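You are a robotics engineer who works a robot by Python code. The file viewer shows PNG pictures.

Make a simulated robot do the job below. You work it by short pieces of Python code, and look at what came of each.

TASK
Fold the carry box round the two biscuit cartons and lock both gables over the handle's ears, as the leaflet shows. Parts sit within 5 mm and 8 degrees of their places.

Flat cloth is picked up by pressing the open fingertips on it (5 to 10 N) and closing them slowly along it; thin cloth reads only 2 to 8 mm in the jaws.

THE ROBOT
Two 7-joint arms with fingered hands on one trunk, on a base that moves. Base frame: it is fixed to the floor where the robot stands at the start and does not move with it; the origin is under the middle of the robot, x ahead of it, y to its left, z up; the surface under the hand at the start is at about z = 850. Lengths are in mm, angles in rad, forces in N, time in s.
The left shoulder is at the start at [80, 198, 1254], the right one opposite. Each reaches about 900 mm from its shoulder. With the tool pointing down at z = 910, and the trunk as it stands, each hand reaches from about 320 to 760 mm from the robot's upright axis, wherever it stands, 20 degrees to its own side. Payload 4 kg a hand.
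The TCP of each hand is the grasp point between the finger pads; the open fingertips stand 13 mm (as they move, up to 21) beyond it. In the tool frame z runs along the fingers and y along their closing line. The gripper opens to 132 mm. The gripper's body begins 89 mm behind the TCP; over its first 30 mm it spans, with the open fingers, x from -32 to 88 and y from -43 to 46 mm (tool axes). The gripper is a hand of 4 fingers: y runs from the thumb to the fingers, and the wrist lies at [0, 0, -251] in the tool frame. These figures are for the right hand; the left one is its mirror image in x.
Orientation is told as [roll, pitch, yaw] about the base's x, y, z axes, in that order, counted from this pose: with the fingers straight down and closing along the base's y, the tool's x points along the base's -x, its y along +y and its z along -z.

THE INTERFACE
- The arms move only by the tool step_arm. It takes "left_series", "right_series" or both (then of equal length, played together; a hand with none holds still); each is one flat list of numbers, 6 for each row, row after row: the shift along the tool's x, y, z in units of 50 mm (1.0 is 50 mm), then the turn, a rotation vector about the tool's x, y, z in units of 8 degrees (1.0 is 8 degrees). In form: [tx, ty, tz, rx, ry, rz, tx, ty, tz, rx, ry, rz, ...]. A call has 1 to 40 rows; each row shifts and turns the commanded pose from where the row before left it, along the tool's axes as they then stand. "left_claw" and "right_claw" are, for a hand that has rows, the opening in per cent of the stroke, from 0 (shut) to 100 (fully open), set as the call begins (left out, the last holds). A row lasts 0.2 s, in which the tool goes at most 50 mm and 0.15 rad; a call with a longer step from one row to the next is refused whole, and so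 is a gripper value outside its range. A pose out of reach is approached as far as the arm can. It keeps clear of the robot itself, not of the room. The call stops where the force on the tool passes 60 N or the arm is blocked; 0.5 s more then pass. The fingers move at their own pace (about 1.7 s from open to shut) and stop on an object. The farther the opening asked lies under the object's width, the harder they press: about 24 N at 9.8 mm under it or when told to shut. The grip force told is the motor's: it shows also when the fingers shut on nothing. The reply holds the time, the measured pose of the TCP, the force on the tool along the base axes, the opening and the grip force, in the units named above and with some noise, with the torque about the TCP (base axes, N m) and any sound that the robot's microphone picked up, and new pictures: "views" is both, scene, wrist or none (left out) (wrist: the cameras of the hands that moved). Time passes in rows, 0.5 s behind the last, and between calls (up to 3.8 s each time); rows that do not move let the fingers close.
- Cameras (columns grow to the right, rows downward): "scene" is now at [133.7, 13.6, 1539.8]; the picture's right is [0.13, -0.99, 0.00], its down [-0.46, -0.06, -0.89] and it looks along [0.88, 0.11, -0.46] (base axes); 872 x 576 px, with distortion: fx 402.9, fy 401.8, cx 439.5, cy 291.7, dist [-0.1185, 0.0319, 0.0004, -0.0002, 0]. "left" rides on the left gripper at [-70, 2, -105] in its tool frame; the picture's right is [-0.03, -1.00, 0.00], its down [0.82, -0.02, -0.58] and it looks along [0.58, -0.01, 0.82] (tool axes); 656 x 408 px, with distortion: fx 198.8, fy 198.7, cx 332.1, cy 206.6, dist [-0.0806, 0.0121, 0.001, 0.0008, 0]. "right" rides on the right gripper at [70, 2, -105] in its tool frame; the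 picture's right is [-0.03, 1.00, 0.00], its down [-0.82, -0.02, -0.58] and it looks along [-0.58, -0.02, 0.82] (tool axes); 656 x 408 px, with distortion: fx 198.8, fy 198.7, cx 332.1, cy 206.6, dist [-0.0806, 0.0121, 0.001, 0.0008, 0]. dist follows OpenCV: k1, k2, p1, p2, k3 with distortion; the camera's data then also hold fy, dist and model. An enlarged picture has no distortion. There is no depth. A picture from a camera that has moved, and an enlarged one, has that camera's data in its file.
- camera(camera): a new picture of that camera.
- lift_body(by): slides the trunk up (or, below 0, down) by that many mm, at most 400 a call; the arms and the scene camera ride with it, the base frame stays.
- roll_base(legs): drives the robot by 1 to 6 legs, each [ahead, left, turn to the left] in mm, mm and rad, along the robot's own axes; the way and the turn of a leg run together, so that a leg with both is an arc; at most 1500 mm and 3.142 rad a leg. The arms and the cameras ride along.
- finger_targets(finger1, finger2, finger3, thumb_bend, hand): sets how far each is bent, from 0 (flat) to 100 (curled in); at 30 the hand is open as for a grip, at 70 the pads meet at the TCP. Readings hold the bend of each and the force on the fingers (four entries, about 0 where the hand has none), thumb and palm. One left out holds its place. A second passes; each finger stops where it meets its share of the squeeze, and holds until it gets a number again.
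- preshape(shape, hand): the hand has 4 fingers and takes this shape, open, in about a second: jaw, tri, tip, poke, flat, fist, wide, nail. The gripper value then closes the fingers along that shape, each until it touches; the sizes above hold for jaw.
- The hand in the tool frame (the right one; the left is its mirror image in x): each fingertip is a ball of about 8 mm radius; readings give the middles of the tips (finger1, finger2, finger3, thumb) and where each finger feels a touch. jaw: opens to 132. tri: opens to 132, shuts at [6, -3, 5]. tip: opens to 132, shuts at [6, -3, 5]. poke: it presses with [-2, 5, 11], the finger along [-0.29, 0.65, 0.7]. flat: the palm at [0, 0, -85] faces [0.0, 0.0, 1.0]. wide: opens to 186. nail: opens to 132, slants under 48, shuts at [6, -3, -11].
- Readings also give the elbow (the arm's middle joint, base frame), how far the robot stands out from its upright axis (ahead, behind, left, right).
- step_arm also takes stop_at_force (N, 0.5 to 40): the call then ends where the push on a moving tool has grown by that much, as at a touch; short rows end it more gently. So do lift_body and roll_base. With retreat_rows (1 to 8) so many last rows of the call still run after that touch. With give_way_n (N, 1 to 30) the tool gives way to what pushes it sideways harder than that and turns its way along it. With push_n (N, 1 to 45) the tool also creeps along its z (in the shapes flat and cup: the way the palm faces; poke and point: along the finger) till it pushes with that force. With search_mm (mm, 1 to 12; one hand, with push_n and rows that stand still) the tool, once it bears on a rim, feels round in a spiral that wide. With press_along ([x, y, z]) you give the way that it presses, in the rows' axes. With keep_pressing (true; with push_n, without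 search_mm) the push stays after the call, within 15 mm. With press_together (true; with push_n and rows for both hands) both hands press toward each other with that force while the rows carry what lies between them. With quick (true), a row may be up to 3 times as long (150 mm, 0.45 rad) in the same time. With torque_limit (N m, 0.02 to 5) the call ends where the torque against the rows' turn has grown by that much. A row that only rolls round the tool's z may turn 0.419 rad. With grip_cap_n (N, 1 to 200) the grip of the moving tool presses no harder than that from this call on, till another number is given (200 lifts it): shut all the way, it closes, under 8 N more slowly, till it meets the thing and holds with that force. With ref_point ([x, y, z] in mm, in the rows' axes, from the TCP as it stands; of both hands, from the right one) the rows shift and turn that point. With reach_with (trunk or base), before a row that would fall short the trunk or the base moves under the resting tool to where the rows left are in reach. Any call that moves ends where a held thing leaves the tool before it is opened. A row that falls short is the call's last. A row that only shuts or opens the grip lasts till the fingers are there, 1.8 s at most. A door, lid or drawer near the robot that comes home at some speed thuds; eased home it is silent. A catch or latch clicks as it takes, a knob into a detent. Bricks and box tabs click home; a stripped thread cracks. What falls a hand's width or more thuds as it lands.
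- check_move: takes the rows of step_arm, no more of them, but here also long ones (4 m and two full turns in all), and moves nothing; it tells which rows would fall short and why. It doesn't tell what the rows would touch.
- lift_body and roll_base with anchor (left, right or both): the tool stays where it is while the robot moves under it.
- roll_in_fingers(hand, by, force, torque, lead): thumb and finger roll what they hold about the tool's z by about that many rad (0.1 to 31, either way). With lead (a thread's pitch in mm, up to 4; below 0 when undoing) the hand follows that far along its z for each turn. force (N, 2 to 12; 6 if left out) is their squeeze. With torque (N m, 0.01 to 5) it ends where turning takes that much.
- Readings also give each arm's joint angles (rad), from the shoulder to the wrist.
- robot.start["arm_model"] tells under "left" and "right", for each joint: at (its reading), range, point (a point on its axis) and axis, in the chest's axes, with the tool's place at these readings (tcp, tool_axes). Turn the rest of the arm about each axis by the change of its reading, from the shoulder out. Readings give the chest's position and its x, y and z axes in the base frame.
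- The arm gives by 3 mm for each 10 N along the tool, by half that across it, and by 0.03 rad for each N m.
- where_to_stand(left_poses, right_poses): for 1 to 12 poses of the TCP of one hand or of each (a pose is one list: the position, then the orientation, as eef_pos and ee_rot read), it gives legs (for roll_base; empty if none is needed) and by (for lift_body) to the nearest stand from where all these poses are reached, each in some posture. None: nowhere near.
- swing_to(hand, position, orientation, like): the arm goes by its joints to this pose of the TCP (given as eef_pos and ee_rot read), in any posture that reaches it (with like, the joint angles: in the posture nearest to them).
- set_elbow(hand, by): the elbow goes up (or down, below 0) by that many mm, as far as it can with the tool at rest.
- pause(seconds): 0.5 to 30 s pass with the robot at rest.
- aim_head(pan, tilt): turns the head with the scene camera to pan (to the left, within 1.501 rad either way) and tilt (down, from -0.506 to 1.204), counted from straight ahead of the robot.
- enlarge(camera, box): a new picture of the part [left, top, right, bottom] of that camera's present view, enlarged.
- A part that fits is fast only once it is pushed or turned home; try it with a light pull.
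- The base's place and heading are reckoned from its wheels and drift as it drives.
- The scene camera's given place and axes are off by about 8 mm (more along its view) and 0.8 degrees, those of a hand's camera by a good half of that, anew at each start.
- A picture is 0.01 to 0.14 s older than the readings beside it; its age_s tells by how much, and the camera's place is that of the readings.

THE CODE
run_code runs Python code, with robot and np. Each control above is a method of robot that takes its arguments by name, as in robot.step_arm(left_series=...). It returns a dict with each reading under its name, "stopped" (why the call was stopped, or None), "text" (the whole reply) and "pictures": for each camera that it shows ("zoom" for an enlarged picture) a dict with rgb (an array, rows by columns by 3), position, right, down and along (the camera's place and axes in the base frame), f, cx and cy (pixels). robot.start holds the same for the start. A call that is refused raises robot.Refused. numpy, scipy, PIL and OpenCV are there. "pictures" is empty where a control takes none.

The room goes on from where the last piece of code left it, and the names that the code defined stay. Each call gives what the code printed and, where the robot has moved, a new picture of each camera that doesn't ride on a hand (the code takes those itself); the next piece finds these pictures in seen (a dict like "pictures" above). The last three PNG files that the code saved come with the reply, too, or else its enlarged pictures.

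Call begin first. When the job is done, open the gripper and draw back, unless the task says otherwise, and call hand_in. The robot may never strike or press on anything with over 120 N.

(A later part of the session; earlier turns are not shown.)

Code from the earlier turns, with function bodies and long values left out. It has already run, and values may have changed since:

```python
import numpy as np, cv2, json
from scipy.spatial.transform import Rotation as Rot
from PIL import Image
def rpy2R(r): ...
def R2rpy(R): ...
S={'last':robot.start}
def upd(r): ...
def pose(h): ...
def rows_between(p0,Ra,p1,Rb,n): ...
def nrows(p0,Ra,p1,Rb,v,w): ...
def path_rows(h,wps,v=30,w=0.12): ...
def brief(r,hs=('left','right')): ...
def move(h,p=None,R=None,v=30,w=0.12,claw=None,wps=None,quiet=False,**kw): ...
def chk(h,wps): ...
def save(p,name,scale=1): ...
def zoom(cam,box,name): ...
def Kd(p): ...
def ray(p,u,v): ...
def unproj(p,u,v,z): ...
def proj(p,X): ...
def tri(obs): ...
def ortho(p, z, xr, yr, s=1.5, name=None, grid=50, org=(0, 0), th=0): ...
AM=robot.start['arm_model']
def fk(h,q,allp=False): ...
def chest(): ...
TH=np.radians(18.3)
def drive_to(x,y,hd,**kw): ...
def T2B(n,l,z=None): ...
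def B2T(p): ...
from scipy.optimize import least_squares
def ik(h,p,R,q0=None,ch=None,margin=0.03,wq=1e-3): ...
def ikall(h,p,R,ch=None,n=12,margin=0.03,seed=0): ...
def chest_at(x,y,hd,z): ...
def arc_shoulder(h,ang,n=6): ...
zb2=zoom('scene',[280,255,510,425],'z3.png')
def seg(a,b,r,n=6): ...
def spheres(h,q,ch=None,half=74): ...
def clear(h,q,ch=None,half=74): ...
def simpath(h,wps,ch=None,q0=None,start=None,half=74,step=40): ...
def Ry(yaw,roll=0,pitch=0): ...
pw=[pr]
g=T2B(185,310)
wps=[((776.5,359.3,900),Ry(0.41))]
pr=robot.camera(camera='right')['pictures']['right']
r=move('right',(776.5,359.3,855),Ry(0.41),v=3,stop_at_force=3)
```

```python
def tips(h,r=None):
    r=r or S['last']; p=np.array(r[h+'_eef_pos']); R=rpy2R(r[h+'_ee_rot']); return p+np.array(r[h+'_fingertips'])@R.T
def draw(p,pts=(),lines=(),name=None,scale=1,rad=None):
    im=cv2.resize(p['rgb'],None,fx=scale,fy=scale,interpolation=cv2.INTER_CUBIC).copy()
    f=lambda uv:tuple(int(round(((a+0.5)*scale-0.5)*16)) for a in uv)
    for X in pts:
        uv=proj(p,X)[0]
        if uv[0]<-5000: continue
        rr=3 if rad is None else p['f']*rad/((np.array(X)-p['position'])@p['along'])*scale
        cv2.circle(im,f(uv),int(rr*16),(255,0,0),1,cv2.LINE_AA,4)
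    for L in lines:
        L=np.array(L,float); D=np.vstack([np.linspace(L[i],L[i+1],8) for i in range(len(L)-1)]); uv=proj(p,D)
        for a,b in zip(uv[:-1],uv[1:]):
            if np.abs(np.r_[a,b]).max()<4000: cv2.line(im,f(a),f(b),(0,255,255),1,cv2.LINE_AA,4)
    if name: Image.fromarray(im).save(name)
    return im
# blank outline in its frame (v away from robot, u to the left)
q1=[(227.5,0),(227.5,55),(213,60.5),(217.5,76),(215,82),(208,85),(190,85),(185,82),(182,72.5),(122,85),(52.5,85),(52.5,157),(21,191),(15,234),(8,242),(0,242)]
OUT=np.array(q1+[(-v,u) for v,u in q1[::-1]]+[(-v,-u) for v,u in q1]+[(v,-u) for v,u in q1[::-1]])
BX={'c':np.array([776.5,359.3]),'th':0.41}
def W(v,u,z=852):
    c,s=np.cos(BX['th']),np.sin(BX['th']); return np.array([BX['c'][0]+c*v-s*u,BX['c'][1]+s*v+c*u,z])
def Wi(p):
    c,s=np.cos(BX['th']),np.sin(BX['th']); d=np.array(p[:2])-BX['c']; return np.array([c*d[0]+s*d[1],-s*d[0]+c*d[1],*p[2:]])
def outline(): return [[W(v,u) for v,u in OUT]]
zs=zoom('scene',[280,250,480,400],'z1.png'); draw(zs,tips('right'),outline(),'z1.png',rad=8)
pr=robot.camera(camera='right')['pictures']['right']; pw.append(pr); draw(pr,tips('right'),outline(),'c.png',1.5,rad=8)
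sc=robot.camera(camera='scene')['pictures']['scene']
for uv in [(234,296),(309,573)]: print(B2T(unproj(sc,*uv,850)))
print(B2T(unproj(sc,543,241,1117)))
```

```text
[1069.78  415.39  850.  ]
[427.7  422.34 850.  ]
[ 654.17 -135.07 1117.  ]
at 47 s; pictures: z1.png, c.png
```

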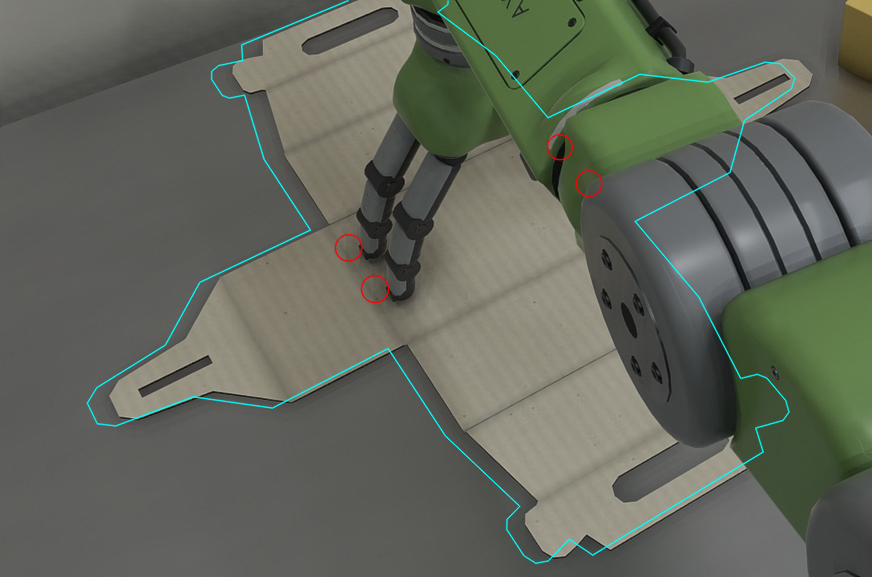

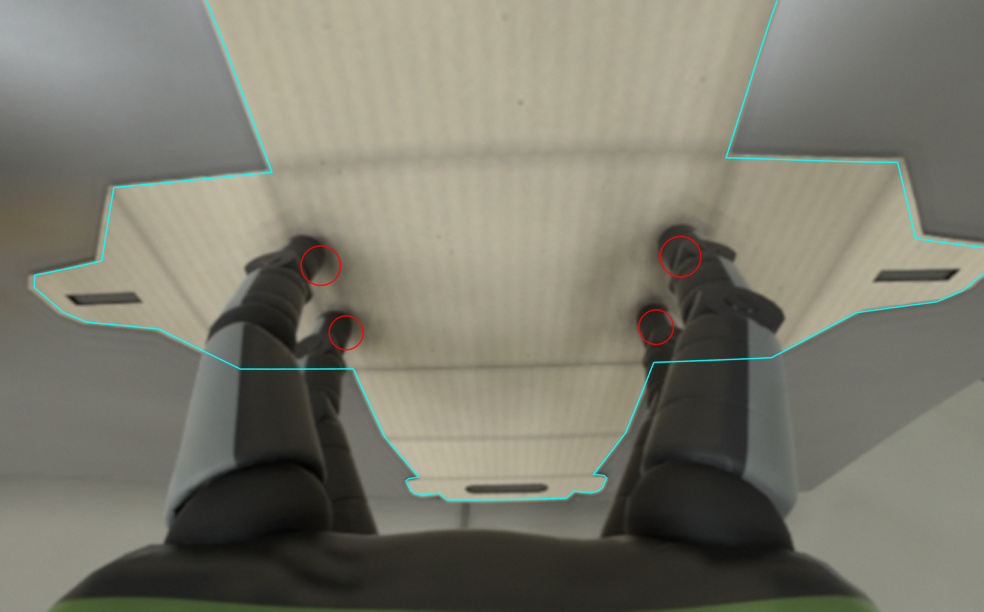

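```python
LF=np.array([T2B(505+(657-505)*a,-122-(440)*b,850+(1118-850)*a) for a in np.linspace(0,1,22) for b in np.linspace(0,1,30)])
p0,_=pose('right')
w1=[(T2B(812,137,p0[2]),Ry(0.385))]
simpath('right',w1+[(T2B(700,250,p0[2]),Ry(TH))]); chk('right',w1+[(T2B(700,250,p0[2]),Ry(TH))])
r=upd(robot.step_arm(right_series=[0]*6*5,push_n=7)); brief(r,('right',))
p0,_=pose('right')
r=move('right',T2B(812,137,p0[2]),Ry(0.385),v=8,push_n=7)
pr=robot.camera(camera='right')['pictures']['right']; save(pr,'c.png',1.5)
```

```text
-> [812. 137. 865.] q [-0.04  0.59  0.36  0.73  2.44  2.07  0.85] err 0 0.00 clear leaflet,wall,table [184. 205.  47.]
  -> [700. 250. 865.] q [-0.29  0.13  0.64  1.1   2.26  2.36  0.98] err 0 0.00 clear leaflet,wall,table [217. 253.  47.]
every row is in reach
right fingertips at the last pose, as now bent (base frame): [[544.0, 520.0, 860.0], [578.0, 532.0, 860.0], [625.0, 391.0, 860.0], [591.0, 380.0, 860.0]]
right pos [778.9, 359.2, 862.8] rot [0.0, -0.004, 0.407] F [-0.5, 0.4, 6.3] w 130.9 gf 0.0 ff [1.4, 1.1, 2.1, 0.0, 1.7, 0.1]
right pos [728.3, 384.6, 864.1] rot [0.001, -0.001, 0.387] F [1.9, -2.1, 7.2] w 131.2 gf 0.0 ff [1.9, 1.7, 1.0, 0.0, 2.0, 0.1]
at 51 s; pictures: scene, c.png
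```

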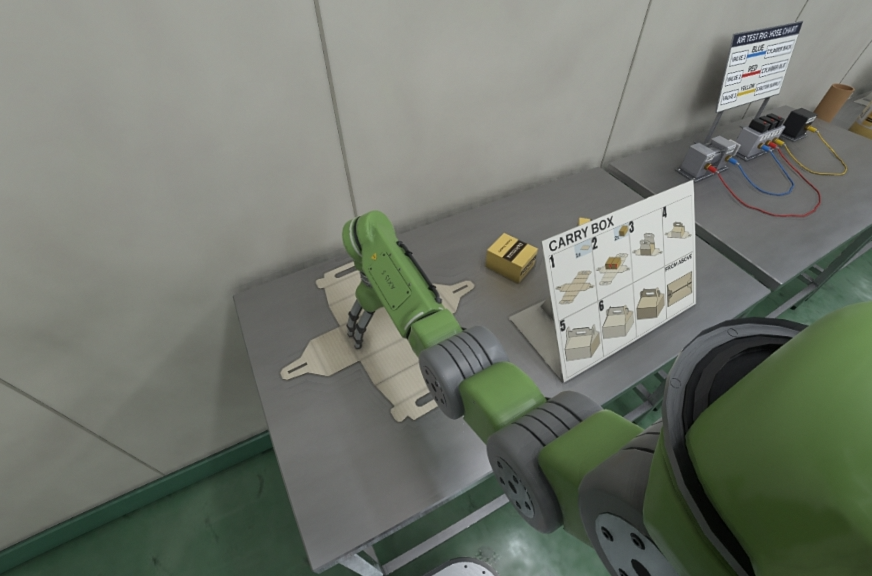

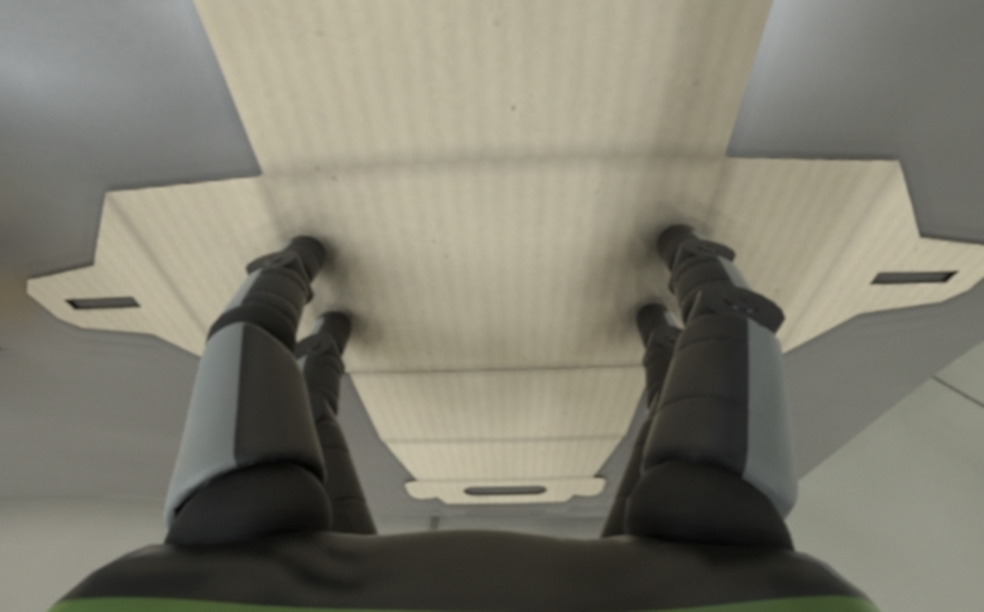

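```python
p0,_=pose('right')
r=move('right',T2B(700,250,p0[2]),Ry(TH),v=10,push_n=6)
p0,_=pose('right')
r=move('right',p0+[0,0,100],Ry(TH),v=15)
BX={'c':T2B(700,250),'th':TH}
pr=robot.camera(camera='right')['pictures']['right']; draw(pr,[],outline(),'c.png',1.5)
```

```text
right pos [584.1, 457.2, 864.1] rot [0.0, -0.002, 0.327] F [1.7, -0.3, 7.1] w 131.2 gf 0.1 ff [1.3, 1.7, 1.4, 0.0, 2.4, 0.0]
right pos [584.3, 456.2, 960.7] rot [0.002, 0.007, 0.316] F [0.3, 0.7, -0.1] w 131.3 gf 0.1 ff [0.0, 0.0, 0.1, 0.0, 0.0, 0.1]
at 56 s; pictures: scene, c.png
```

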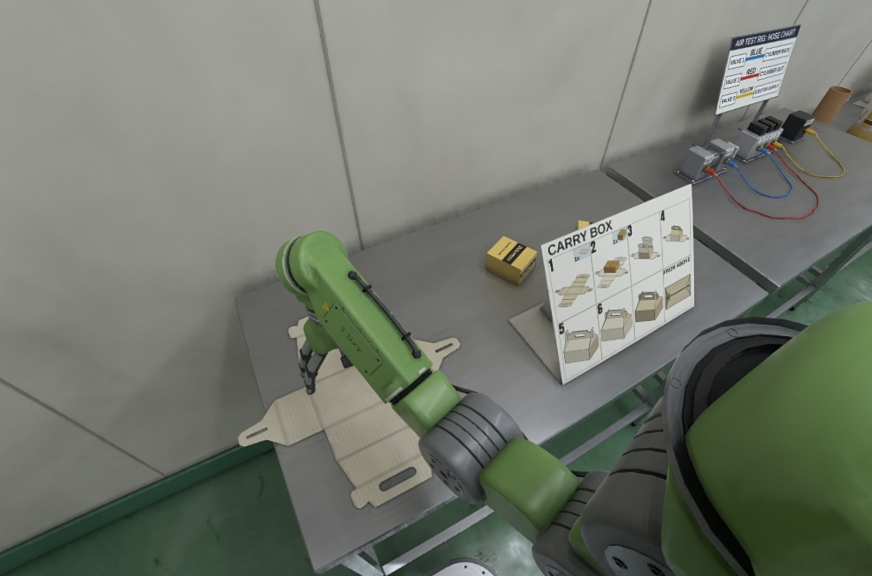

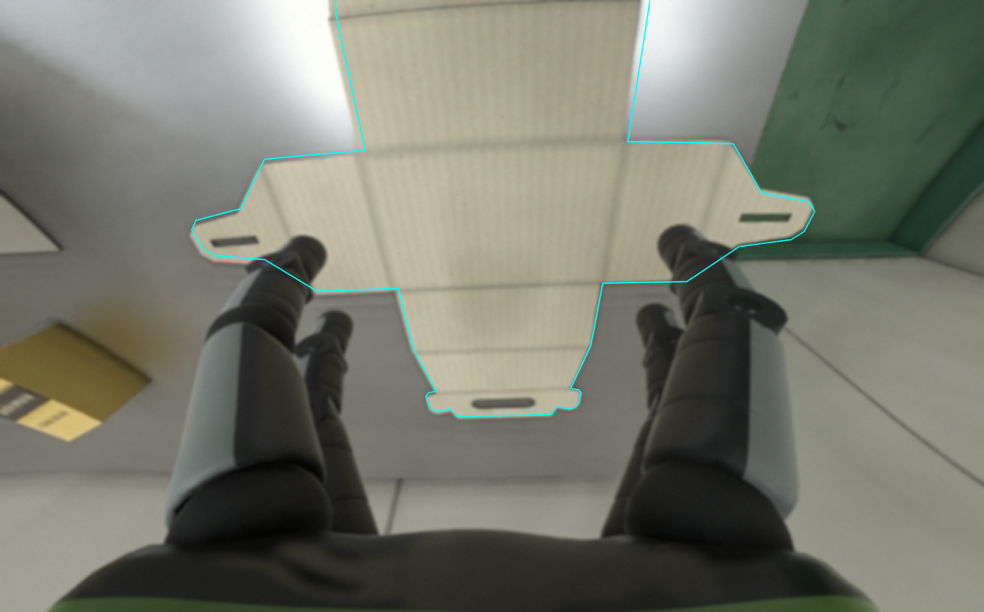

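```python
def cam(c): return robot.camera(camera=c)['pictures'][c]
calR=[pr]
for (n,l,z,yw) in [(700,250,900,TH),(700,250,920,TH+np.pi/2),(700,230,1000,TH+np.pi/2),(720,250,920,TH+np.pi),(700,250,920,TH-np.pi/2),(700,250,1000,TH-np.pi/2)]:
    p,R=pose('right'); y0=S['last']['right_ee_rot'][2]
    if y0<-2.5: y0+=2*np.pi
    k=max(1,int(np.ceil(abs(yw-y0)/1.0)))
    wps=[(p+(T2B(n,l,z)-p)*i/k,Ry(y0+(yw-y0)*i/k)) for i in range(1,k+1)]
    r=move('right',wps=wps,v=30,w=0.14)
    upd(robot.pause(seconds=0.5))
    calR.append(cam('right'))
ims=[draw(p,[],outline()) for p in calR[1:]]
Image.fromarray(np.vstack([np.hstack(ims[i:i+2]) for i in (0,2,4)])).save('c.png')
```

```text
right pos [587.3, 457.9, 899.8] rot [-0.003, 0.002, 0.318] F [-0.6, 0.2, 0.0] w 131.3 gf 0.0 ff [0.0, 0.0, 0.1, 0.0, 0.1, 0.1]
right pos [585.1, 457.0, 922.6] rot [-0.002, -0.001, 1.892] F [0.1, -0.4, 0.2] w 131.3 gf 0.0 ff [0.1, 0.0, 0.1, 0.1, 0.0, 0.1]
right pos [592.8, 438.5, 998.3] rot [-0.002, -0.001, 1.892] F [0.1, -1.2, -0.3] w 131.3 gf 0.1 ff [0.0, 0.0, 0.1, 0.1, 0.1, 0.1]
right pos [605.9, 463.1, 918.2] rot [-0.002, 0.0, -2.823] F [-0.2, -0.8, 0.9] w 131.3 gf 0.0 ff [0.1, 0.1, 0.0, 0.0, 0.1, 0.0]
right pos [586.8, 457.2, 917.8] rot [-0.003, -0.003, -1.253] F [-0.5, 0.2, 0.4] w 131.3 gf 0.1 ff [0.0, 0.0, 0.0, 0.1, 0.0, 0.1]
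right pos [583.7, 458.6, 998.3] rot [0.001, -0.003, -1.249] F [0.5, -0.4, 0.1] w 131.3 gf 0.1 ff [0.1, 0.0, 0.0, 0.0, 0.0, 0.0]
at 76 s; pictures: scene, c.png
```

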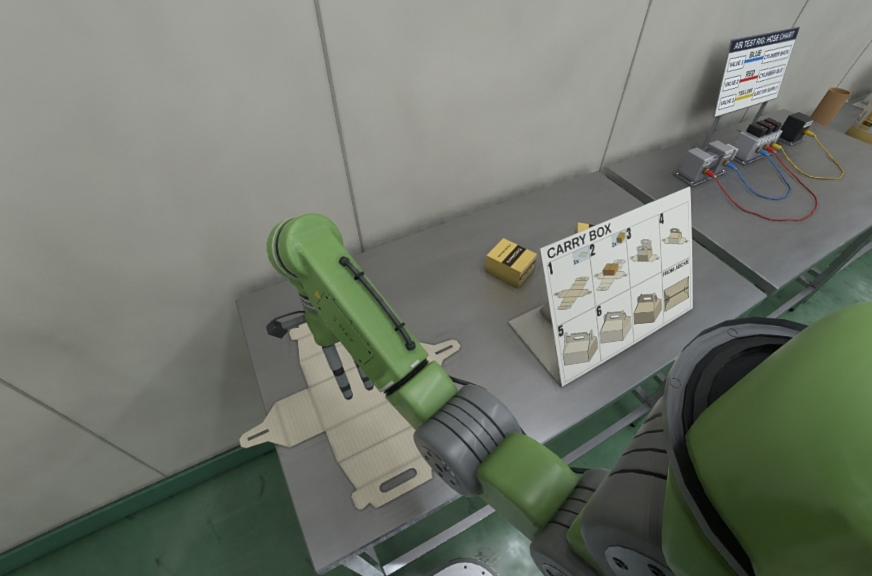

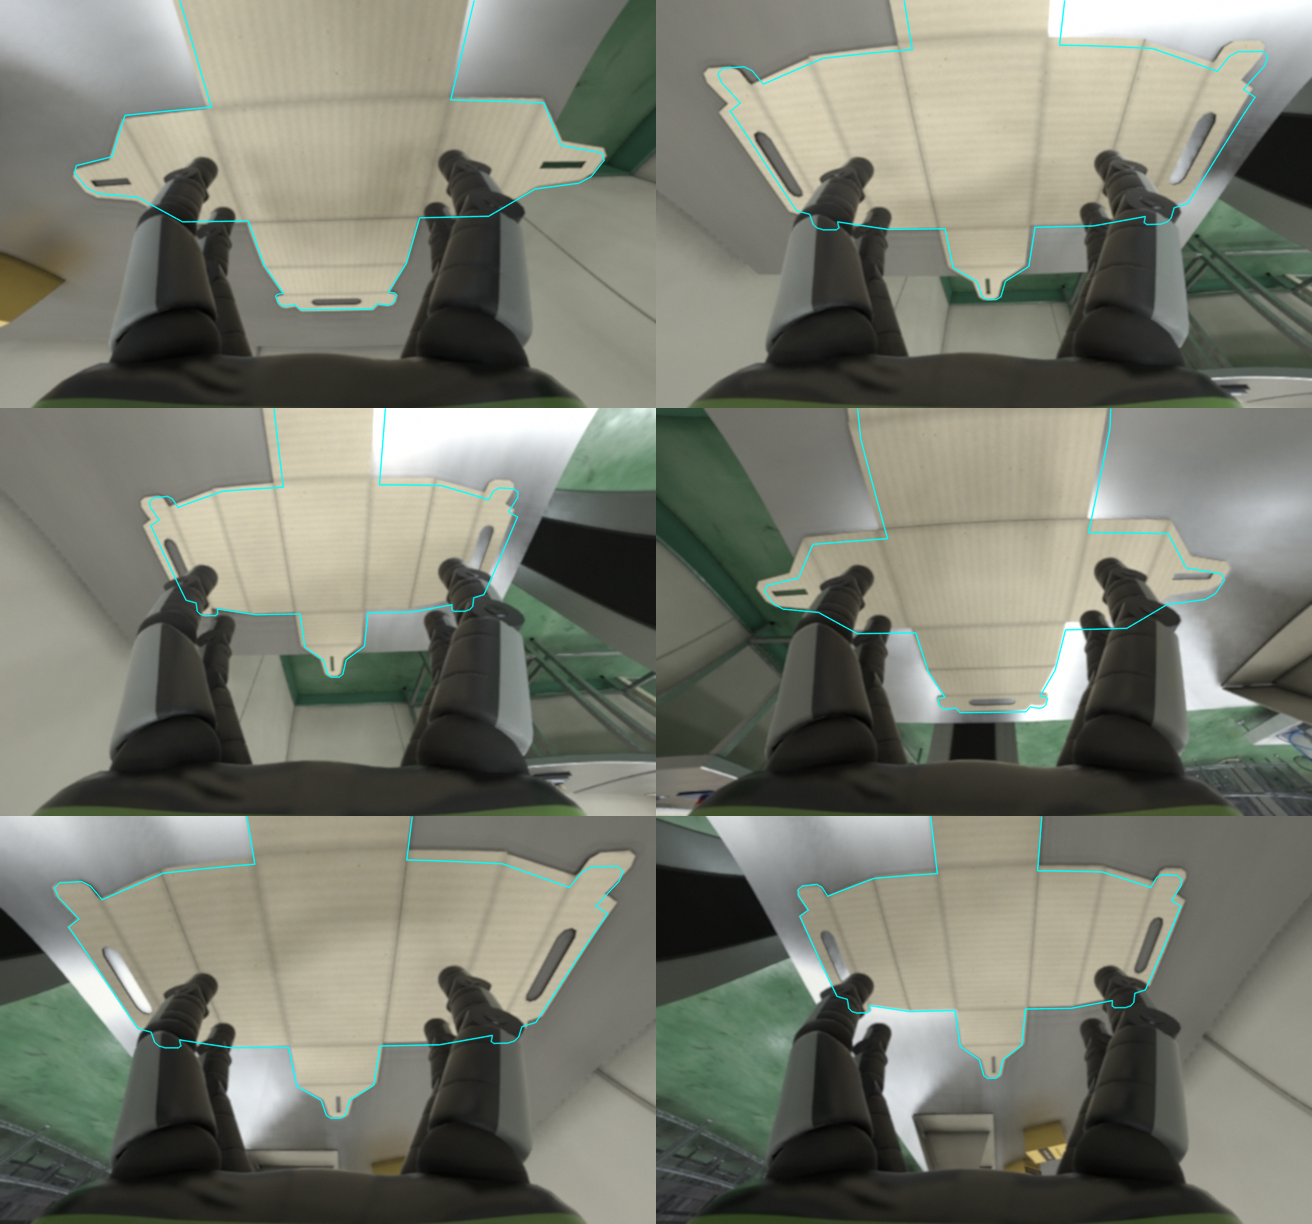

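```python
from scipy.ndimage import map_coordinates, gaussian_filter
CAL={'right':np.zeros(6),'left':np.zeros(6),'scene':np.zeros(6)}
def corr(p,x):
    M=np.array([p['right'],p['down'],p['along']]); M2=Rot.from_rotvec(np.array(x[3:])/1000).as_matrix()@M
    q=dict(p); q['position']=np.array(p['position'])+M.T@np.array(x[:3]); q['right'],q['down'],q['along']=M2; return q
def samples(poly,step=6):
    P=[];N=[]
    for a,b in zip(poly[:-1],poly[1:]):
        L=np.linalg.norm(b-a)
        if L<12: continue
        for t in np.linspace(4/L,1-4/L,max(2,int(L/step))):
            P.append(a+(b-a)*t); N.append((b-a)/L)
    return np.array(P),np.array(N)
SP,ST=samples(OUT)
def Wb(P,b,z=851.3):
    c,s=np.cos(b[2]),np.sin(b[2]); k=b[3] if len(b)>3 else 1
    return np.c_[b[0]+k*(c*P[:,0]-s*P[:,1]),b[1]+k*(s*P[:,0]+c*P[:,1]),np.full(len(P),z)]
def feat(p):
    im=p['rgb'].astype(float); f=(im[...,0]-im[...,2])/(im.sum(2)/3+30)
    return gaussian_filter(f,0.7),im.mean(2)
def edges(p,F,b,rng,SP=SP,ST=ST,dark=75):
    f,g=F; uv=proj(p,Wb(SP,b)); out=np.c_[ST[:,1],-ST[:,0]]
    t=proj(p,Wb(SP+ST*0.5,b))-uv; t/=np.linalg.norm(t,axis=1)[:,None]+1e-9; n=np.c_[t[:,1],-t[:,0]]
    o=proj(p,Wb(SP+out*0.5,b))-uv; n*=np.sign((n*o).sum(1))[:,None]
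    H,Wd=f.shape; res=[]
    s=np.arange(-rng-3,rng+3.01,0.5)
    for i in range(len(SP)):
        L=uv[i]+s[:,None]*n[i]
        if L.min()<1 or L[:,0].max()>Wd-2 or L[:,1].max()>H-2: continue
        a=np.mean([map_coordinates(f,[L[:,1]+k*t[i,1],L[:,0]+k*t[i,0]],order=1) for k in(-1.5,0,1.5)],0); gg=map_coordinates(g,[L[:,1],L[:,0]],order=1)
        if gg.min()<dark or gg.max()>250: continue
        hi,lo=a[:4].mean(),a[-4:].mean()
        if hi-lo<0.08 or hi<0.09: continue
        d=-np.gradient(gaussian_filter(gg,1)); 
        if gg[:4].mean()-gg[-4:].mean()<20: continue
        j=np.argmax(d[4:-4])+4
        w=d[j-3:j+4].clip(0); sj=(s[j-3:j+4]*w).sum()/w.sum()
        res.append((i,*(uv[i]+sj*n[i]),*n[i]))
    return np.array(res).reshape(-1,5)
def fit(pics,names,free,b0,scale=False,rngs=(10,6,4,3),SP=SP,ST=ST,dark=75,verbose=True):
    Fs=[feat(p) for p in pics]; b=np.array(b0,float); X={k:CAL[k].copy() for k in CAL}
    for rng in rngs:
        E=[edges(corr(p,X[nm]),F,b,rng*(p['f']/200)**0.6,SP,ST,dark) for p,F,nm in zip(pics,Fs,names)]
        def unpack(x):
            bb=np.r_[x[:2],x[2]/1000,1+x[3]/1000 if scale else b0[3]]; XX=dict(X)
            for i,k in enumerate(free): XX[k]=x[4+6*i:10+6*i]
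            return bb,XX
        def f(x):
            bb,XX=unpack(x); r=[]
            for p,e,nm in zip(pics,E,names):
                if len(e): r.append(((proj(corr(p,XX[nm]),Wb(SP[e[:,0].astype(int)],bb))-e[:,1:3])*e[:,3:5]).sum(1)*(200/p['f'])**0.5)
            r.append([x[3]*0.01])
            for k in free: r.append(XX[k]/np.array([5,5,5,10,10,10])*0.7)
            return np.concatenate(r)
        x0=np.r_[b[:2],b[2]*1000,(b[3]-1)*1000,*[X[k] for k in free]] if free else np.r_[b[:2],b[2]*1000,(b[3]-1)*1000]
        s=least_squares(f,x0,loss='soft_l1',f_scale=0.7); b,X=unpack(s.x)
    if verbose: print('n',[len(e) for e in E],'medres %.2f'%np.median(np.abs(s.fun)),'b',b[:2],B2T(b[:2]),'th %.4f scale %.4f'%(b[2],b[3]),{k:X[k] for k in free})
    return b,X
b,X=fit(calR,['right']*len(calR),['right'],[*BX['c'],BX['th'],1],scale=True,rngs=(12,10,6,4,3))
CAL['right']=X['right']; BX={'c':b[:2],'th':b[2]}
ims=[draw(corr(p,CAL['right']),[],[Wb(OUT,b)]) for p in calR[1:]]
ims[-1]=draw(corr(calR[-1],CAL['right']),tips('right'),[Wb(OUT,b)],rad=8)
Image.fromarray(np.vstack([np.hstack(ims[i:i+2]) for i in (0,2,4)])).save('c.png')
```

```text
n [109, 118, 102, 132, 49, 110, 120] medres 0.45 b [590.24 458.44] [704.33 249.92] th 0.3518 scale 1.0073 {'right': array([ 2.14,  3.42,  2.88, -4.44, -9.98, 12.62])}
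at 76 s; pictures: c.png
```

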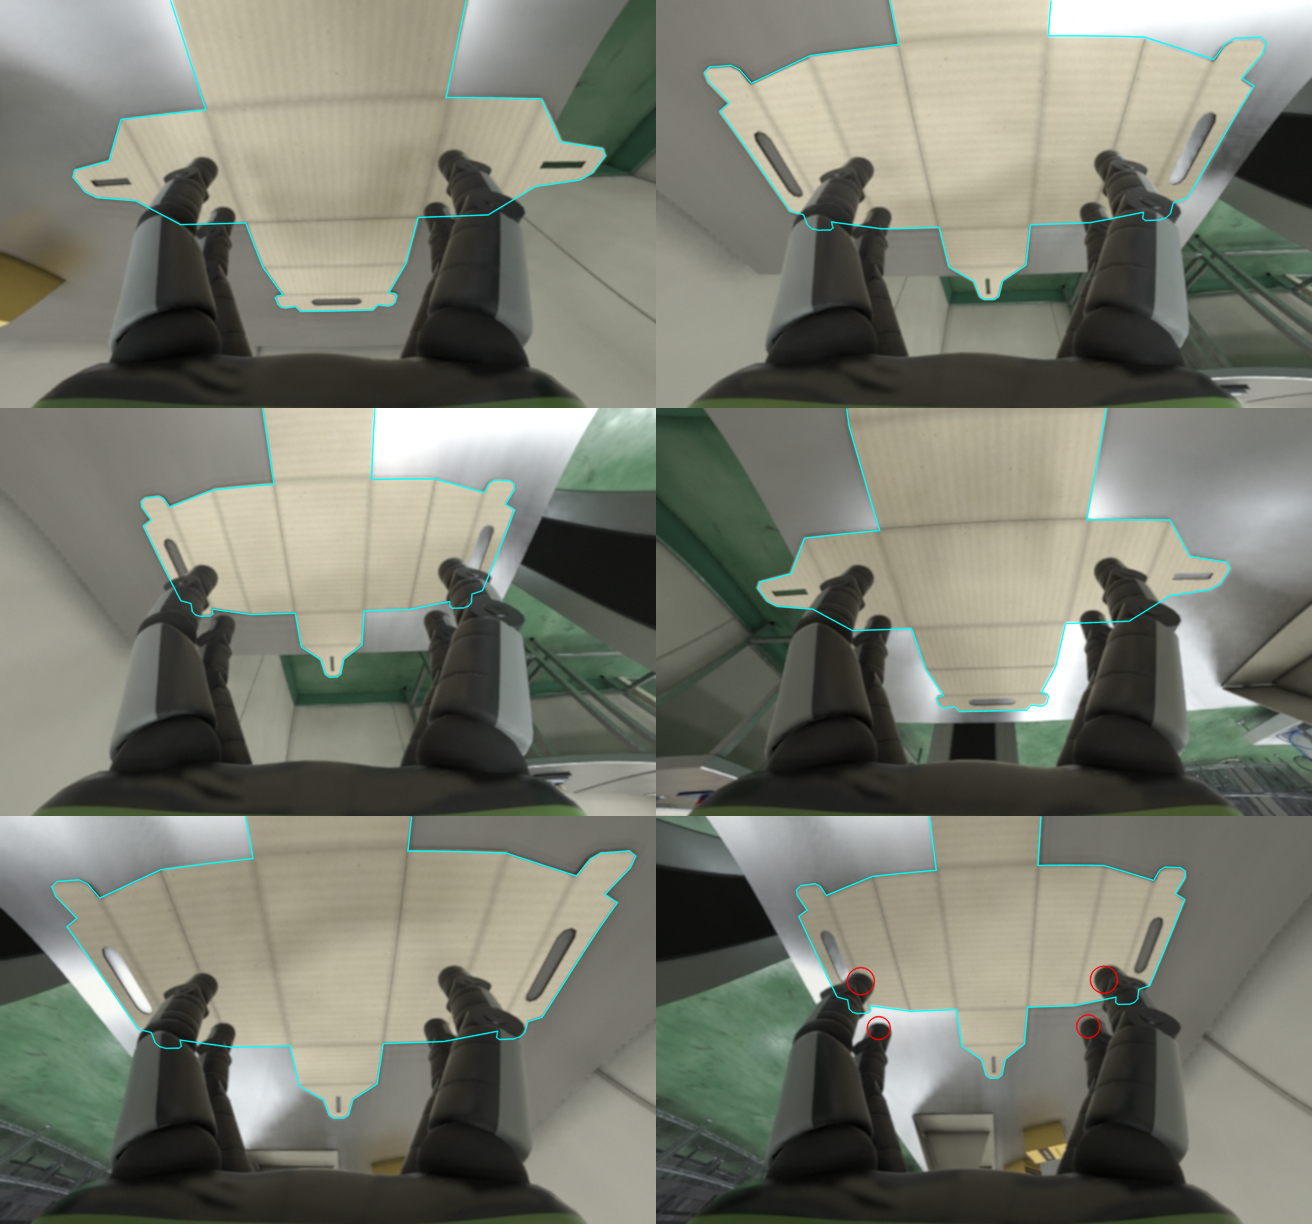

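```python
OUT0=OUT.copy(); OUT=OUT0*1.0073; SP,ST=samples(OUT)
def Rg(yaw,tilt=0,roll=0):
    # tool down with yaw, then tilted about its own y (closing line) and own x
    return Ry(yaw)@Rot.from_euler('y',tilt).as_matrix()@Rot.from_euler('x',roll).as_matrix()
qn=np.array(S['last']['right_joint angles']); print(qn)
def stands(P,yaw,ls,zs,tilts,n0=168,hd=TH):
    for tl in tilts:
        for l in ls:
            row=[]
            for z in zs:
                g=T2B(n0,l); ch=chest_at(g[0],g[1],hd,z)
                q,ep,er=ik('right',P,Rg(yaw,tl),np.array([0,0.8,0.3,0.4,2.5,1.8,2.2]),ch)
                row.append('%4d'%clear('right',q,ch)[0] if ep<1 and er<0.01 else ' x%2d'%min(ep,99))
            print('tilt',tl,'l',l,row)
stands(T2B(833,-222,892),-0.815,(0,100,200,300),(1280,1320,1360,1400,1428),(-0.3,0,0.3))
print()
stands(T2B(788,-465,892),np.radians(67.2-90),(-350,-270,-150,-50,50),(1320,1360,1400,1428),(-0.3,0,0.3))
```

```text
[-0.3   0.07  1.06  0.94  1.82  2.88  2.12]
tilt -0.3 l 0 [' -37', ' -36', ' -33', ' -18', '  -4']
tilt -0.3 l 100 [' -37', ' -36', ' -32', ' -17', '  -3']
tilt -0.3 l 200 [' -34', ' -31', ' -22', '  -4', '  19']
tilt -0.3 l 300 [' -12', '  -4', ' x 1', ' x 9', ' x16']
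tilt 0 l 0 [' -37', ' -26', '  -9', '  14', ' x 1']
tilt 0 l 100 [' -33', ' -18', '   1', ' x 1', ' x 6']
tilt 0 l 200 [' -16', ' x 1', ' x 6', ' x13', ' x18']
tilt 0 l 300 [' x14', ' x18', ' x24', ' x31', ' x37']
tilt 0.3 l 0 [' -27', ' x 1', ' x 6', ' x14', ' x21']
tilt 0.3 l 100 [' x 5', ' x 9', ' x14', ' x22', ' x28']
tilt 0.3 l 200 [' x19', ' x23', ' x28', ' x36', ' x42']
tilt 0.3 l 300 [' x38', ' x42', ' x48', ' x56', ' x62']

tilt -0.3 l -350 [' -38', ' -33', ' -30', ' -26']
tilt -0.3 l -270 [' -38', ' -37', ' -34', ' -30']
tilt -0.3 l -150 [' -36', ' -36', ' -33', ' -29']
tilt -0.3 l -50 [' -35', ' -34', ' -29', ' -25']
tilt -0.3 l 50 [' -36', ' -31', ' -22', ' -14']
tilt 0 l -350 [' -36', ' -26', ' -13', '  -2']
tilt 0 l -270 [' -34', ' -26', ' -14', '  -3']
tilt 0 l -150 [' -31', ' -21', '  -8', '   3']
tilt 0 l -50 [' -20', '  -8', '   8', '  25']
tilt 0 l 50 [' x 1', ' x 6', ' x12', ' x18']
tilt 0.3 l -350 [' -16', '   1', ' x 2', ' x 8']
tilt 0.3 l -270 [' -11', '   4', ' x 3', ' x 8']
tilt 0.3 l -150 ['  -2', ' x 4', ' x10', ' x15']
tilt 0.3 l -50 [' x12', ' x17', ' x23', ' x28']
tilt 0.3 l 50 [' x30', ' x35', ' x41', ' x46']
at 76 s; pictures: none, as the robot has not moved
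```

```python
def stands(P,yaw,ls,zs,tilts,n0=168,hd=TH,q0=None):
    for tl in tilts:
        for l in ls:
            row=[]
            for z in zs:
                g=T2B(n0,l); ch=chest_at(g[0],g[1],hd,z)
                q,ep,er=ik('right',P,Rg(yaw,tl),np.array(q0 if q0 is not None else [0,0.8,0.3,0.4,2.5,1.8,2.2]),ch)
                row.append('%4d'%clear('right',q,ch)[0] if ep<1 and er<0.01 else ' x%2d'%min(ep,99))
            print('tilt',tl,'l',l,row,q)
stands(T2B(833,-222,886),-0.815,(250,312,380),(1240,1280,1320,1360),(-0.5,-0.7))
stands(T2B(833,-222,886),-0.815+np.pi,(250,312,380),(1240,1280,1320,1360),(0.5,0.7,0.9),q0=[0,0.8,0.3,0.4,2.5,1.8,-1])
from scipy.optimize import minimize
def best(P,yaw,q0,l0,zmax=1426):
    rg=np.array(AM['right']['range'])
    def unp(x):
        g=T2B(168,x[7]*100); return x[:7],chest_at(g[0],g[1],TH,x[8]*100+1400),Rg(yaw,x[9])
    def con(x):
        q,(c,C),R=unp(x); t,T=fk('right',q); return np.r_[(c+C@t-P)/100,Rot.from_matrix(C@T@R.T).as_rotvec()]
    def obj(x):
        q,ch,R=unp(x); Pp,r=spheres('right',q,ch); return -(np.linalg.norm(Pp[:,None]-LF[None],axis=2).min(1)-r).min()/50
    s=minimize(obj,np.r_[q0,l0/100,0.2,0],method='SLSQP',constraints={'type':'eq','fun':con},bounds=[(a+0.08,b-0.08) for a,b in rg]+[(-9,4),(-2,(zmax-1400)/100),(-0.5,0.5)],options={'maxiter':60})
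    print('clear %.0f'%(-s.fun*50),'q',s.x[:7],'l %.0f z %.0f tilt %.2f'%(s.x[7]*100,s.x[8]*100+1400,s.x[9]),np.abs(con(s.x)).max().round(3)); return s.x
for l0,q1_ in ((-50,0.4),(-450,-0.4)):
    best(T2B(788,-465,898),np.radians(67.2-90),[q1_,1.0,0.1,0.3,2.5,1.6,1.5],l0)
```

```text
tilt -0.5 l 250 ['   8', '   6', '   4', '   1'] [0.3  0.62 0.34 0.57 2.34 1.42 2.08]
tilt -0.5 l 312 ['  19', '  16', '  14', '  13'] [0.4  0.81 0.18 0.44 2.41 1.27 2.07]
tilt -0.5 l 380 ['  28', '  25', '  25', ' x 7'] [ 0.51  1.17 -0.21  0.33  2.5   1.02  2.1 ]
tilt -0.7 l 250 ['  36', '  34', '  32', '  31'] [0.24 0.49 0.35 0.69 2.18 1.32 2.24]
tilt -0.7 l 312 ['  47', '  45', '  43', '  40'] [0.35 0.62 0.26 0.59 2.25 1.19 2.22]
tilt -0.7 l 380 ['  56', '  53', '  51', '  48'] [0.46 0.91 0.01 0.4  2.31 0.97 2.27]
tilt 0.5 l 250 ['   8', '   6', '   4', '   1'] [ 0.3   0.62  0.33  0.58  2.34  1.43 -1.06]
tilt 0.5 l 312 ['  19', '  16', '  14', '  13'] [ 0.4   0.81  0.17  0.45  2.41  1.27 -1.08]
tilt 0.5 l 380 ['  28', '  25', '  25', ' x 7'] [ 0.51  1.17 -0.21  0.33  2.5   1.02 -1.05]
tilt 0.7 l 250 ['  36', '  34', '  32', '  31'] [ 0.24  0.49  0.34  0.7   2.18  1.32 -0.9 ]
tilt 0.7 l 312 ['  47', '  45', '  43', '  40'] [ 0.35  0.62  0.25  0.6   2.25  1.19 -0.92]
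tilt 0.7 l 380 ['  56', '  53', '  51', '  48'] [ 0.46  0.91  0.01  0.41  2.31  0.98 -0.88]
tilt 0.9 l 250 ['  61', '  59', '  57', '  56'] [ 0.19  0.44  0.28  0.76  1.97  1.21 -0.68]
tilt 0.9 l 312 ['  73', '  71', '  69', '  67'] [ 0.3   0.54  0.22  0.68  2.04  1.07 -0.69]
tilt 0.9 l 380 ['  82', '  80', '  78', '  75'] [ 0.42  0.75  0.06  0.52  2.07  0.89 -0.64]
clear 52 q [ 0.26  1.37 -0.37  0.11  2.78  1.44  1.59] l -138 z 1411 tilt 0.12 0.0
clear 47 q [-0.36  1.34 -0.37  0.11  2.78  1.28  2.29] l -469 z 1426 tilt -0.00 0.0
at 76 s; pictures: none, as the robot has not moved
```

```python
Rc1=Rg(-0.815+np.pi,0.75); Pc1=T2B(833,-222,886)
pv=Pc1-Rc1[:,2]*130
p,R=pose('right')
wps=[(T2B(720,200,990),Ry(-0.2)),(T2B(740,140,980),Ry(1.0)),(T2B(760,60,980),Rg(2.0,0.3)),(pv,Rc1)]
simpath('right',wps+[(Pc1,Rc1)]); r=chk('right',wps+[(Pc1,Rc1)])
if 'every row' in r['text']:
    move('right',wps=wps,v=30,w=0.14,claw=100); upd(robot.pause(seconds=0.5))
    print(S['last']['right_joint angles'],clear('right',S['last']['right_joint angles']))
    pr=corr(cam('right'),CAL['right']); save(pr,'c.png',1.5)
```

```text
-> [720. 200. 990.] q [-0.18  0.05  1.19  0.73  2.08  2.59  1.21] err 0 0.00 clear leaflet,wall,table [248. 290. 172.]
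  -> [740. 140. 980.] q [-0.05  0.07  1.31  0.47  2.26  2.36  0.06] err 0 0.00 clear leaflet,wall,table [194. 271. 162.]
  -> [760.  60. 980.] q [-0.04  0.13  1.4   0.21  2.12  2.11 -0.84] err 0 0.00 clear leaflet,wall,table [154. 238. 155.]
  -> [ 796. -142.  981.] q [ 0.21  0.    1.3   0.38  2.11  1.47 -1.  ] err 0 0.00 clear leaflet,wall,table [ 75. 206. 139.]
  -> [ 833. -222.  886.] q [ 0.34  0.47  0.69  0.24  2.2   1.08 -0.8 ] err 0 0.00 clear leaflet,wall,table [ 47. 169.  44.]
every row is in reach
right fingertips at the last pose, as now bent (base frame): [[820.0, -12.0, 894.0], [802.0, 7.0, 870.0], [909.0, 109.0, 870.0], [927.0, 90.0, 895.0]]
right pos [800.1, 114.8, 982.6] rot [0.001, 0.746, 2.327] F [0.6, -0.8, -0.9] w 131.3 gf 0.1 ff [0.1, 0.0, 0.1, 0.1, 0.1, 0.1]
[0.216, 0.016, 1.229, 0.492, 2.098, 1.524, -1.056] [ 73. 208. 142.]
at 83 s; pictures: scene, c.png
```

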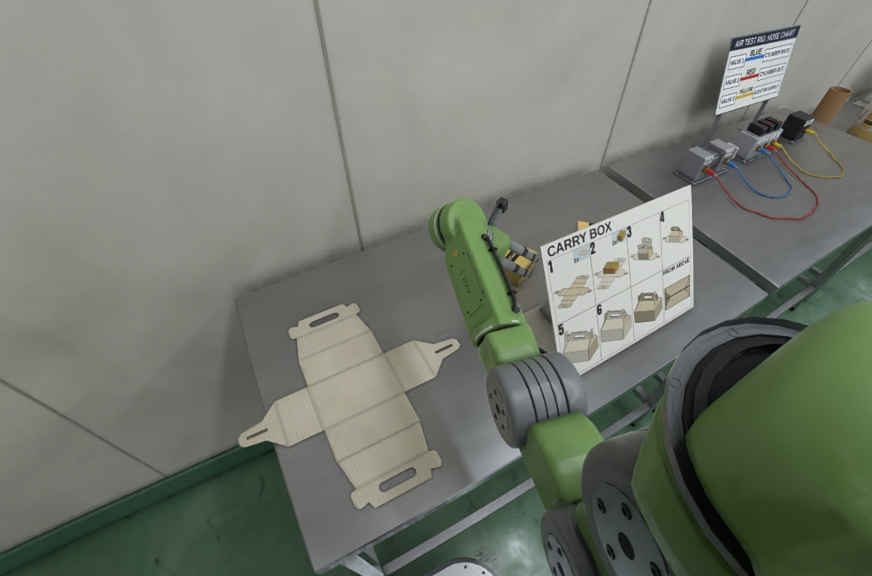

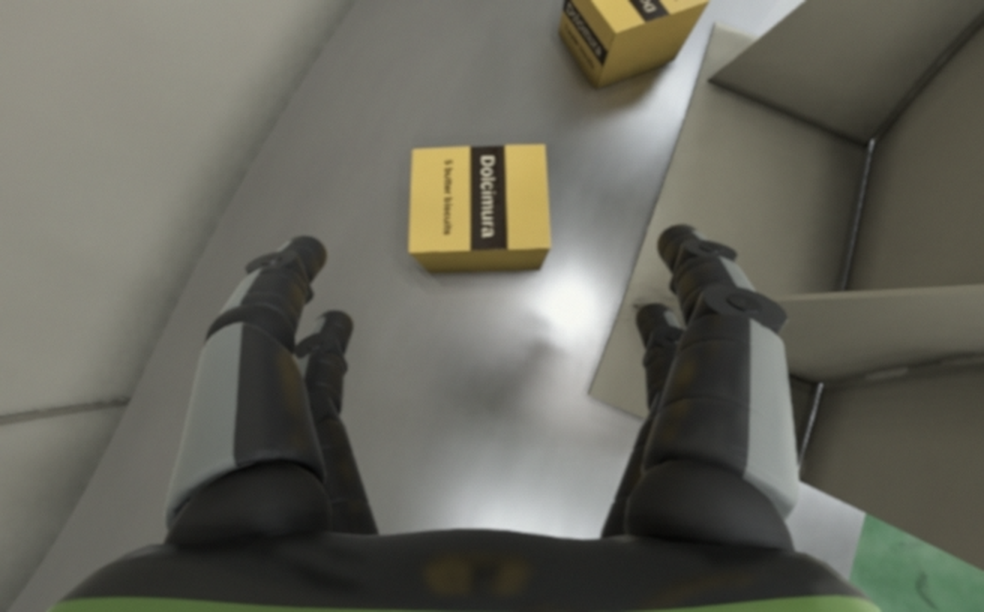

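```python
def zm(c,box,name=None):
    p=robot.enlarge(camera=c,box=[int(b) for b in box])['pictures']['zoom']; q=corr(p,CAL[c]); q['raw']=p
    if name: save(q,name)
    return q
def zat(c,P,half,name=None):
    p=corr(cam(c),CAL[c]); uv=proj(p,P)[0]; H,Wd=p['rgb'].shape[:2]
    hw=min(p['f']*half/np.linalg.norm(np.array(P)-p['position']),Wd/2); hh=hw*H/Wd
    u=np.clip(uv[0],hw,Wd-hw); v=np.clip(uv[1],hh,H-hh)
    return zm(c,[u-hw,v-hh,u+hw,v+hh],name)
zc=zm('right',[240,80,400,190],'z1.png')
calS=[]
for pan,tilt in ((-0.5,0.85),(-0.1,0.9),(0.25,1.05)):
    upd(robot.aim_head(pan=pan,tilt=tilt)); upd(robot.pause(seconds=0.5))
    calS.append(zat('scene',W(0,0),330)['raw'])
# fix the blank, fit the scene camera
def fitcam(pics,nm,b,x0=None,rngs=(10,6,4,3),dark=60):
    Fs=[feat(p) for p in pics]; x=CAL[nm].copy() if x0 is None else x0
    for rng in rngs:
        E=[edges(corr(p,x),F,b,rng*(p['f']/200)**0.6,SP,ST,dark) for p,F in zip(pics,Fs)]
        def f(x):
            r=[((proj(corr(p,x),Wb(SP[e[:,0].astype(int)],b))-e[:,1:3])*e[:,3:5]).sum(1) for p,e in zip(pics,E) if len(e)]
            return np.concatenate(r+[x/np.array([8,8,12,14,14,14])*2])
        s=least_squares(f,x,loss='soft_l1',f_scale=1); x=s.x
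    print([len(e) for e in E],np.median(np.abs(s.fun)),x); return x
bb=[*BX['c'],BX['th'],1]
CAL['scene']=fitcam(calS,'scene',bb,rngs=(12,10,6,3,2))
draw(corr(calS[1],CAL['scene']),[],outline(),'z2.png');
```

```text
[204, 186, 178] 1.1103799592650914 [11.69 -0.18  1.64  0.42 32.61  9.92]
at 88 s; pictures: scene, z1.png, z2.png
```

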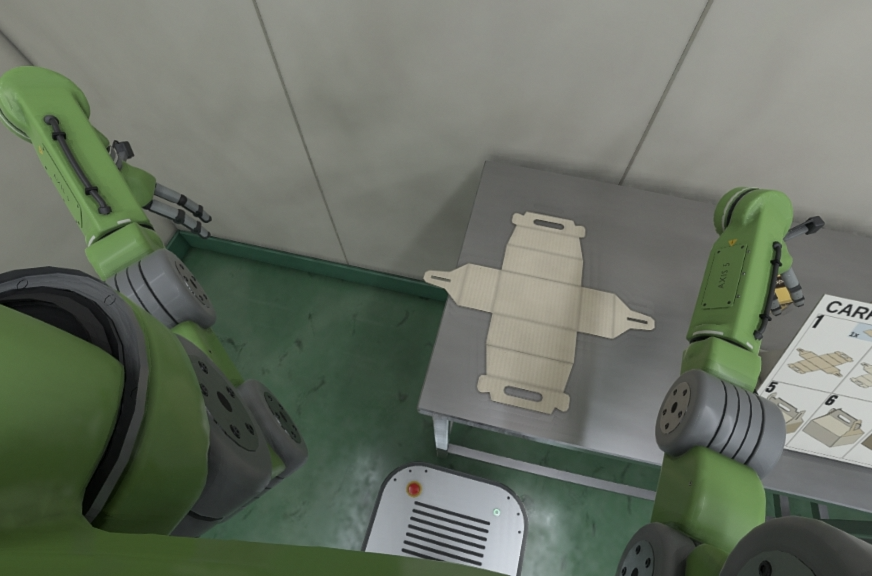

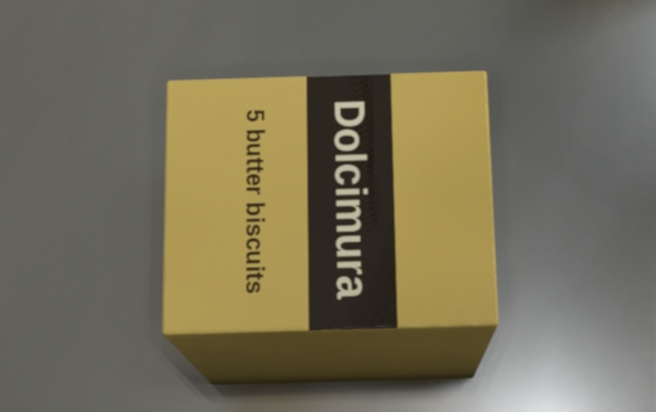

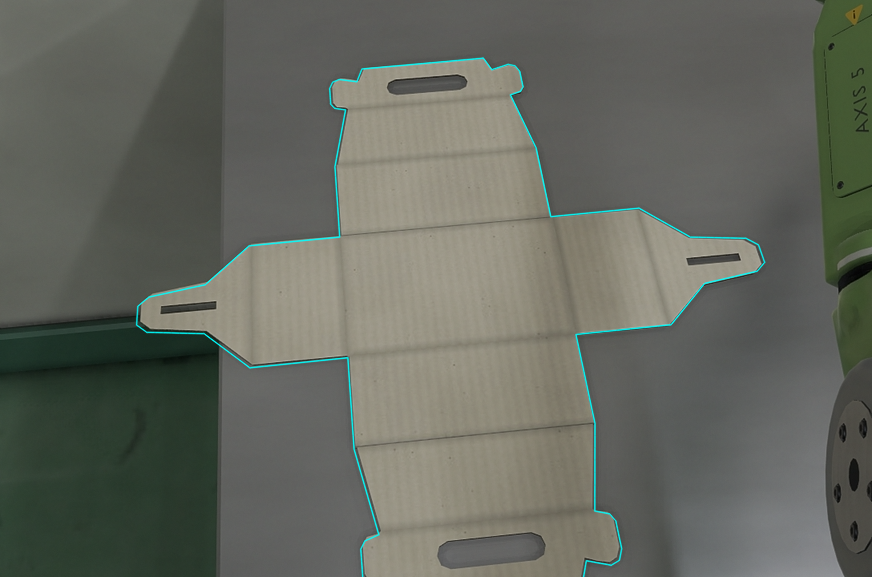

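```python
def cart_corners(c,yaw,dims,z0=850):
    L,Wd,H=dims; a=np.array([np.cos(yaw),np.sin(yaw)]); b=np.array([-a[1],a[0]])
    return np.array([[*(np.array(c[:2])+a*L/2*i+b*Wd/2*j),z0+H*k] for k in (1,0) for i,j in ((1,1),(1,-1),(-1,-1),(-1,1))])
def cart_lines(C): return [C[[0,1,2,3,0]],C[[4,5,6,7,4]]]+[C[[i,i+4]] for i in range(4)]
def fit_cart(obs,c0,yaw0,dims=None,z0=850):
    C0=cart_corners(c0,yaw0,dims or (96,80,57),z0)
    idx=[]
    for p,(u,v),k in obs:
        cand=range(4) if k=='t' else range(4,8)
        X=unproj(p,u,v,C0[0 if k=='t' else 4,2]); idx.append(min(cand,key=lambda i:np.linalg.norm(C0[i]-X)))
    def f(x):
        C=cart_corners(x[:2],x[2],dims or x[3:6],z0); return np.concatenate([proj(p,C[i])[0]-uv for (p,uv,k),i in zip(obs,idx)])
    s=least_squares(f,np.r_[c0[:2],yaw0] if dims else np.r_[c0[:2],yaw0,96,80,57]); print('carton',s.x,'deg %.1f'%np.degrees(s.x[2]),B2T(s.x[:2]),'res',np.abs(s.fun).max().round(1),idx); return s.x
x1=fit_cart([(zc,(167,80),'t'),(zc,(486.5,70.5),'t'),(zc,(497.5,325),'t'),(zc,(163,333.5),'t'),(zc,(213,383),'b'),(zc,(474,376),'b')],T2B(833,-222),0.755)
x2=fit_cart([(pr,(599/1.5,87/1.5),'b'),(pr,(558/1.5,35/1.5),'b'),(pr,(674/1.5,59/1.5),'b'),(pr,(616/1.5,34/1.5),'t')],T2B(788,-465),np.radians(67.2),dims=tuple(x1[3:]))
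draw(pr,[],cart_lines(cart_corners(x1[:2],x1[2],x1[3:]))+cart_lines(cart_corners(x2[:2],x2[2],x1[3:])),'c.png',1.5);
```

```text
carton [866.43  58.37   0.77  97.48  80.53  57.34] deg 44.4 [ 840.94 -216.63] res 2.3 [1, 2, 3, 0, 4, 7]
carton [ 907.41 -189.28    1.22] deg 69.8 [ 802.08 -464.62] res 1.4 [4, 5, 7, 0]
at 88 s; pictures: c.png
```

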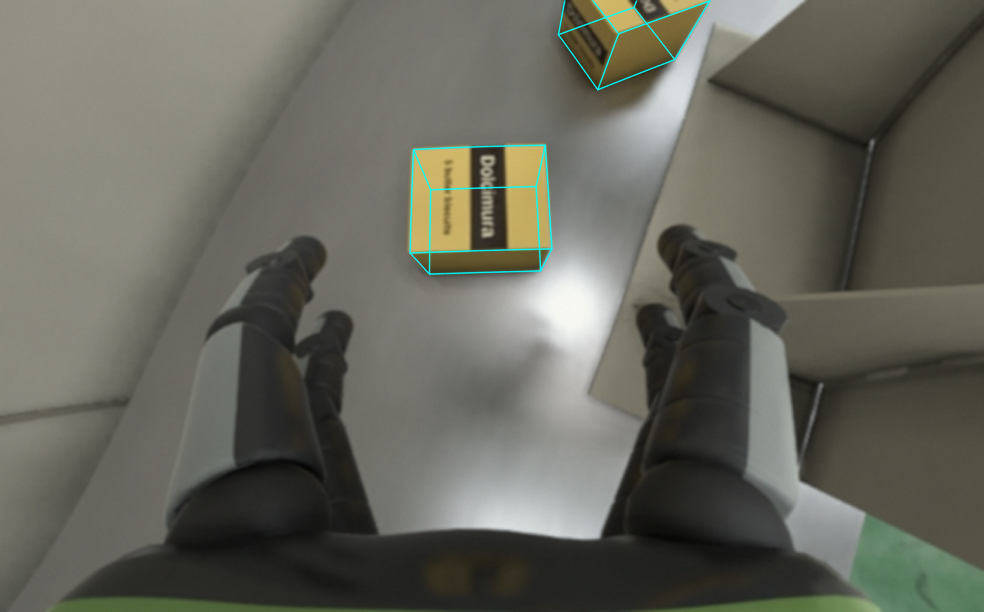

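```python
DIM=(97.5,80.5,57.3)
Rc1=Rg(x1[2]+np.pi/2,0.75); Pc1=np.array([x1[0],x1[1],883.])-Rc1[:,2]*5
wps=[(Pc1-Rc1[:,2]*70+[0,0,8],Rc1),(Pc1,Rc1)]
simpath('right',wps); r=chk('right',wps)
move('right',wps=wps[:1],v=20)
r=move('right',wps=wps[1:],v=8,stop_at_force=5)
print(pose('right')[0]-Pc1,clear('right',S['last']['right_joint angles']))
pr=corr(cam('right'),CAL['right']); draw(pr,tips('right'),cart_lines(cart_corners(x1[:2],x1[2],DIM)),'c.png',1.5,rad=8);
r=upd(robot.aim_head(pan=-0.35,tilt=0.85))
```

```text
-> [ 818. -171.  946.] q [ 0.26  0.19  1.02  0.42  2.16  1.36 -0.99] err 0 0.00 clear leaflet,wall,table [ 78. 184. 104.]
  -> [ 839. -214.  887.] q [ 0.33  0.48  0.64  0.31  2.21  1.11 -0.84] err 0 0.00 clear leaflet,wall,table [ 53. 163.  44.]
every row is in reach
right fingertips at the last pose, as now bent (base frame): [[824.0, -3.0, 894.0], [806.0, 16.0, 869.0], [911.0, 120.0, 870.0], [930.0, 101.0, 894.0]]
right pos [833.3, 94.3, 945.6] rot [-0.002, 0.75, 2.342] F [0.4, -0.1, 0.4] w 131.3 gf 0.2 ff [0.1, 0.1, 0.0, 0.0, 0.1, 0.0]
right pos [862.8, 60.9, 885.2] rot [-0.004, 0.75, 2.342] F [-0.5, 0.1, 1.5] w 131.3 gf 0.0 ff [0.0, 0.0, 0.1, 0.1, 0.1, 0.0]
[-1.25  0.09 -1.46] [ 52. 166.  47.]
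at 94 s; pictures: scene, c.png
```

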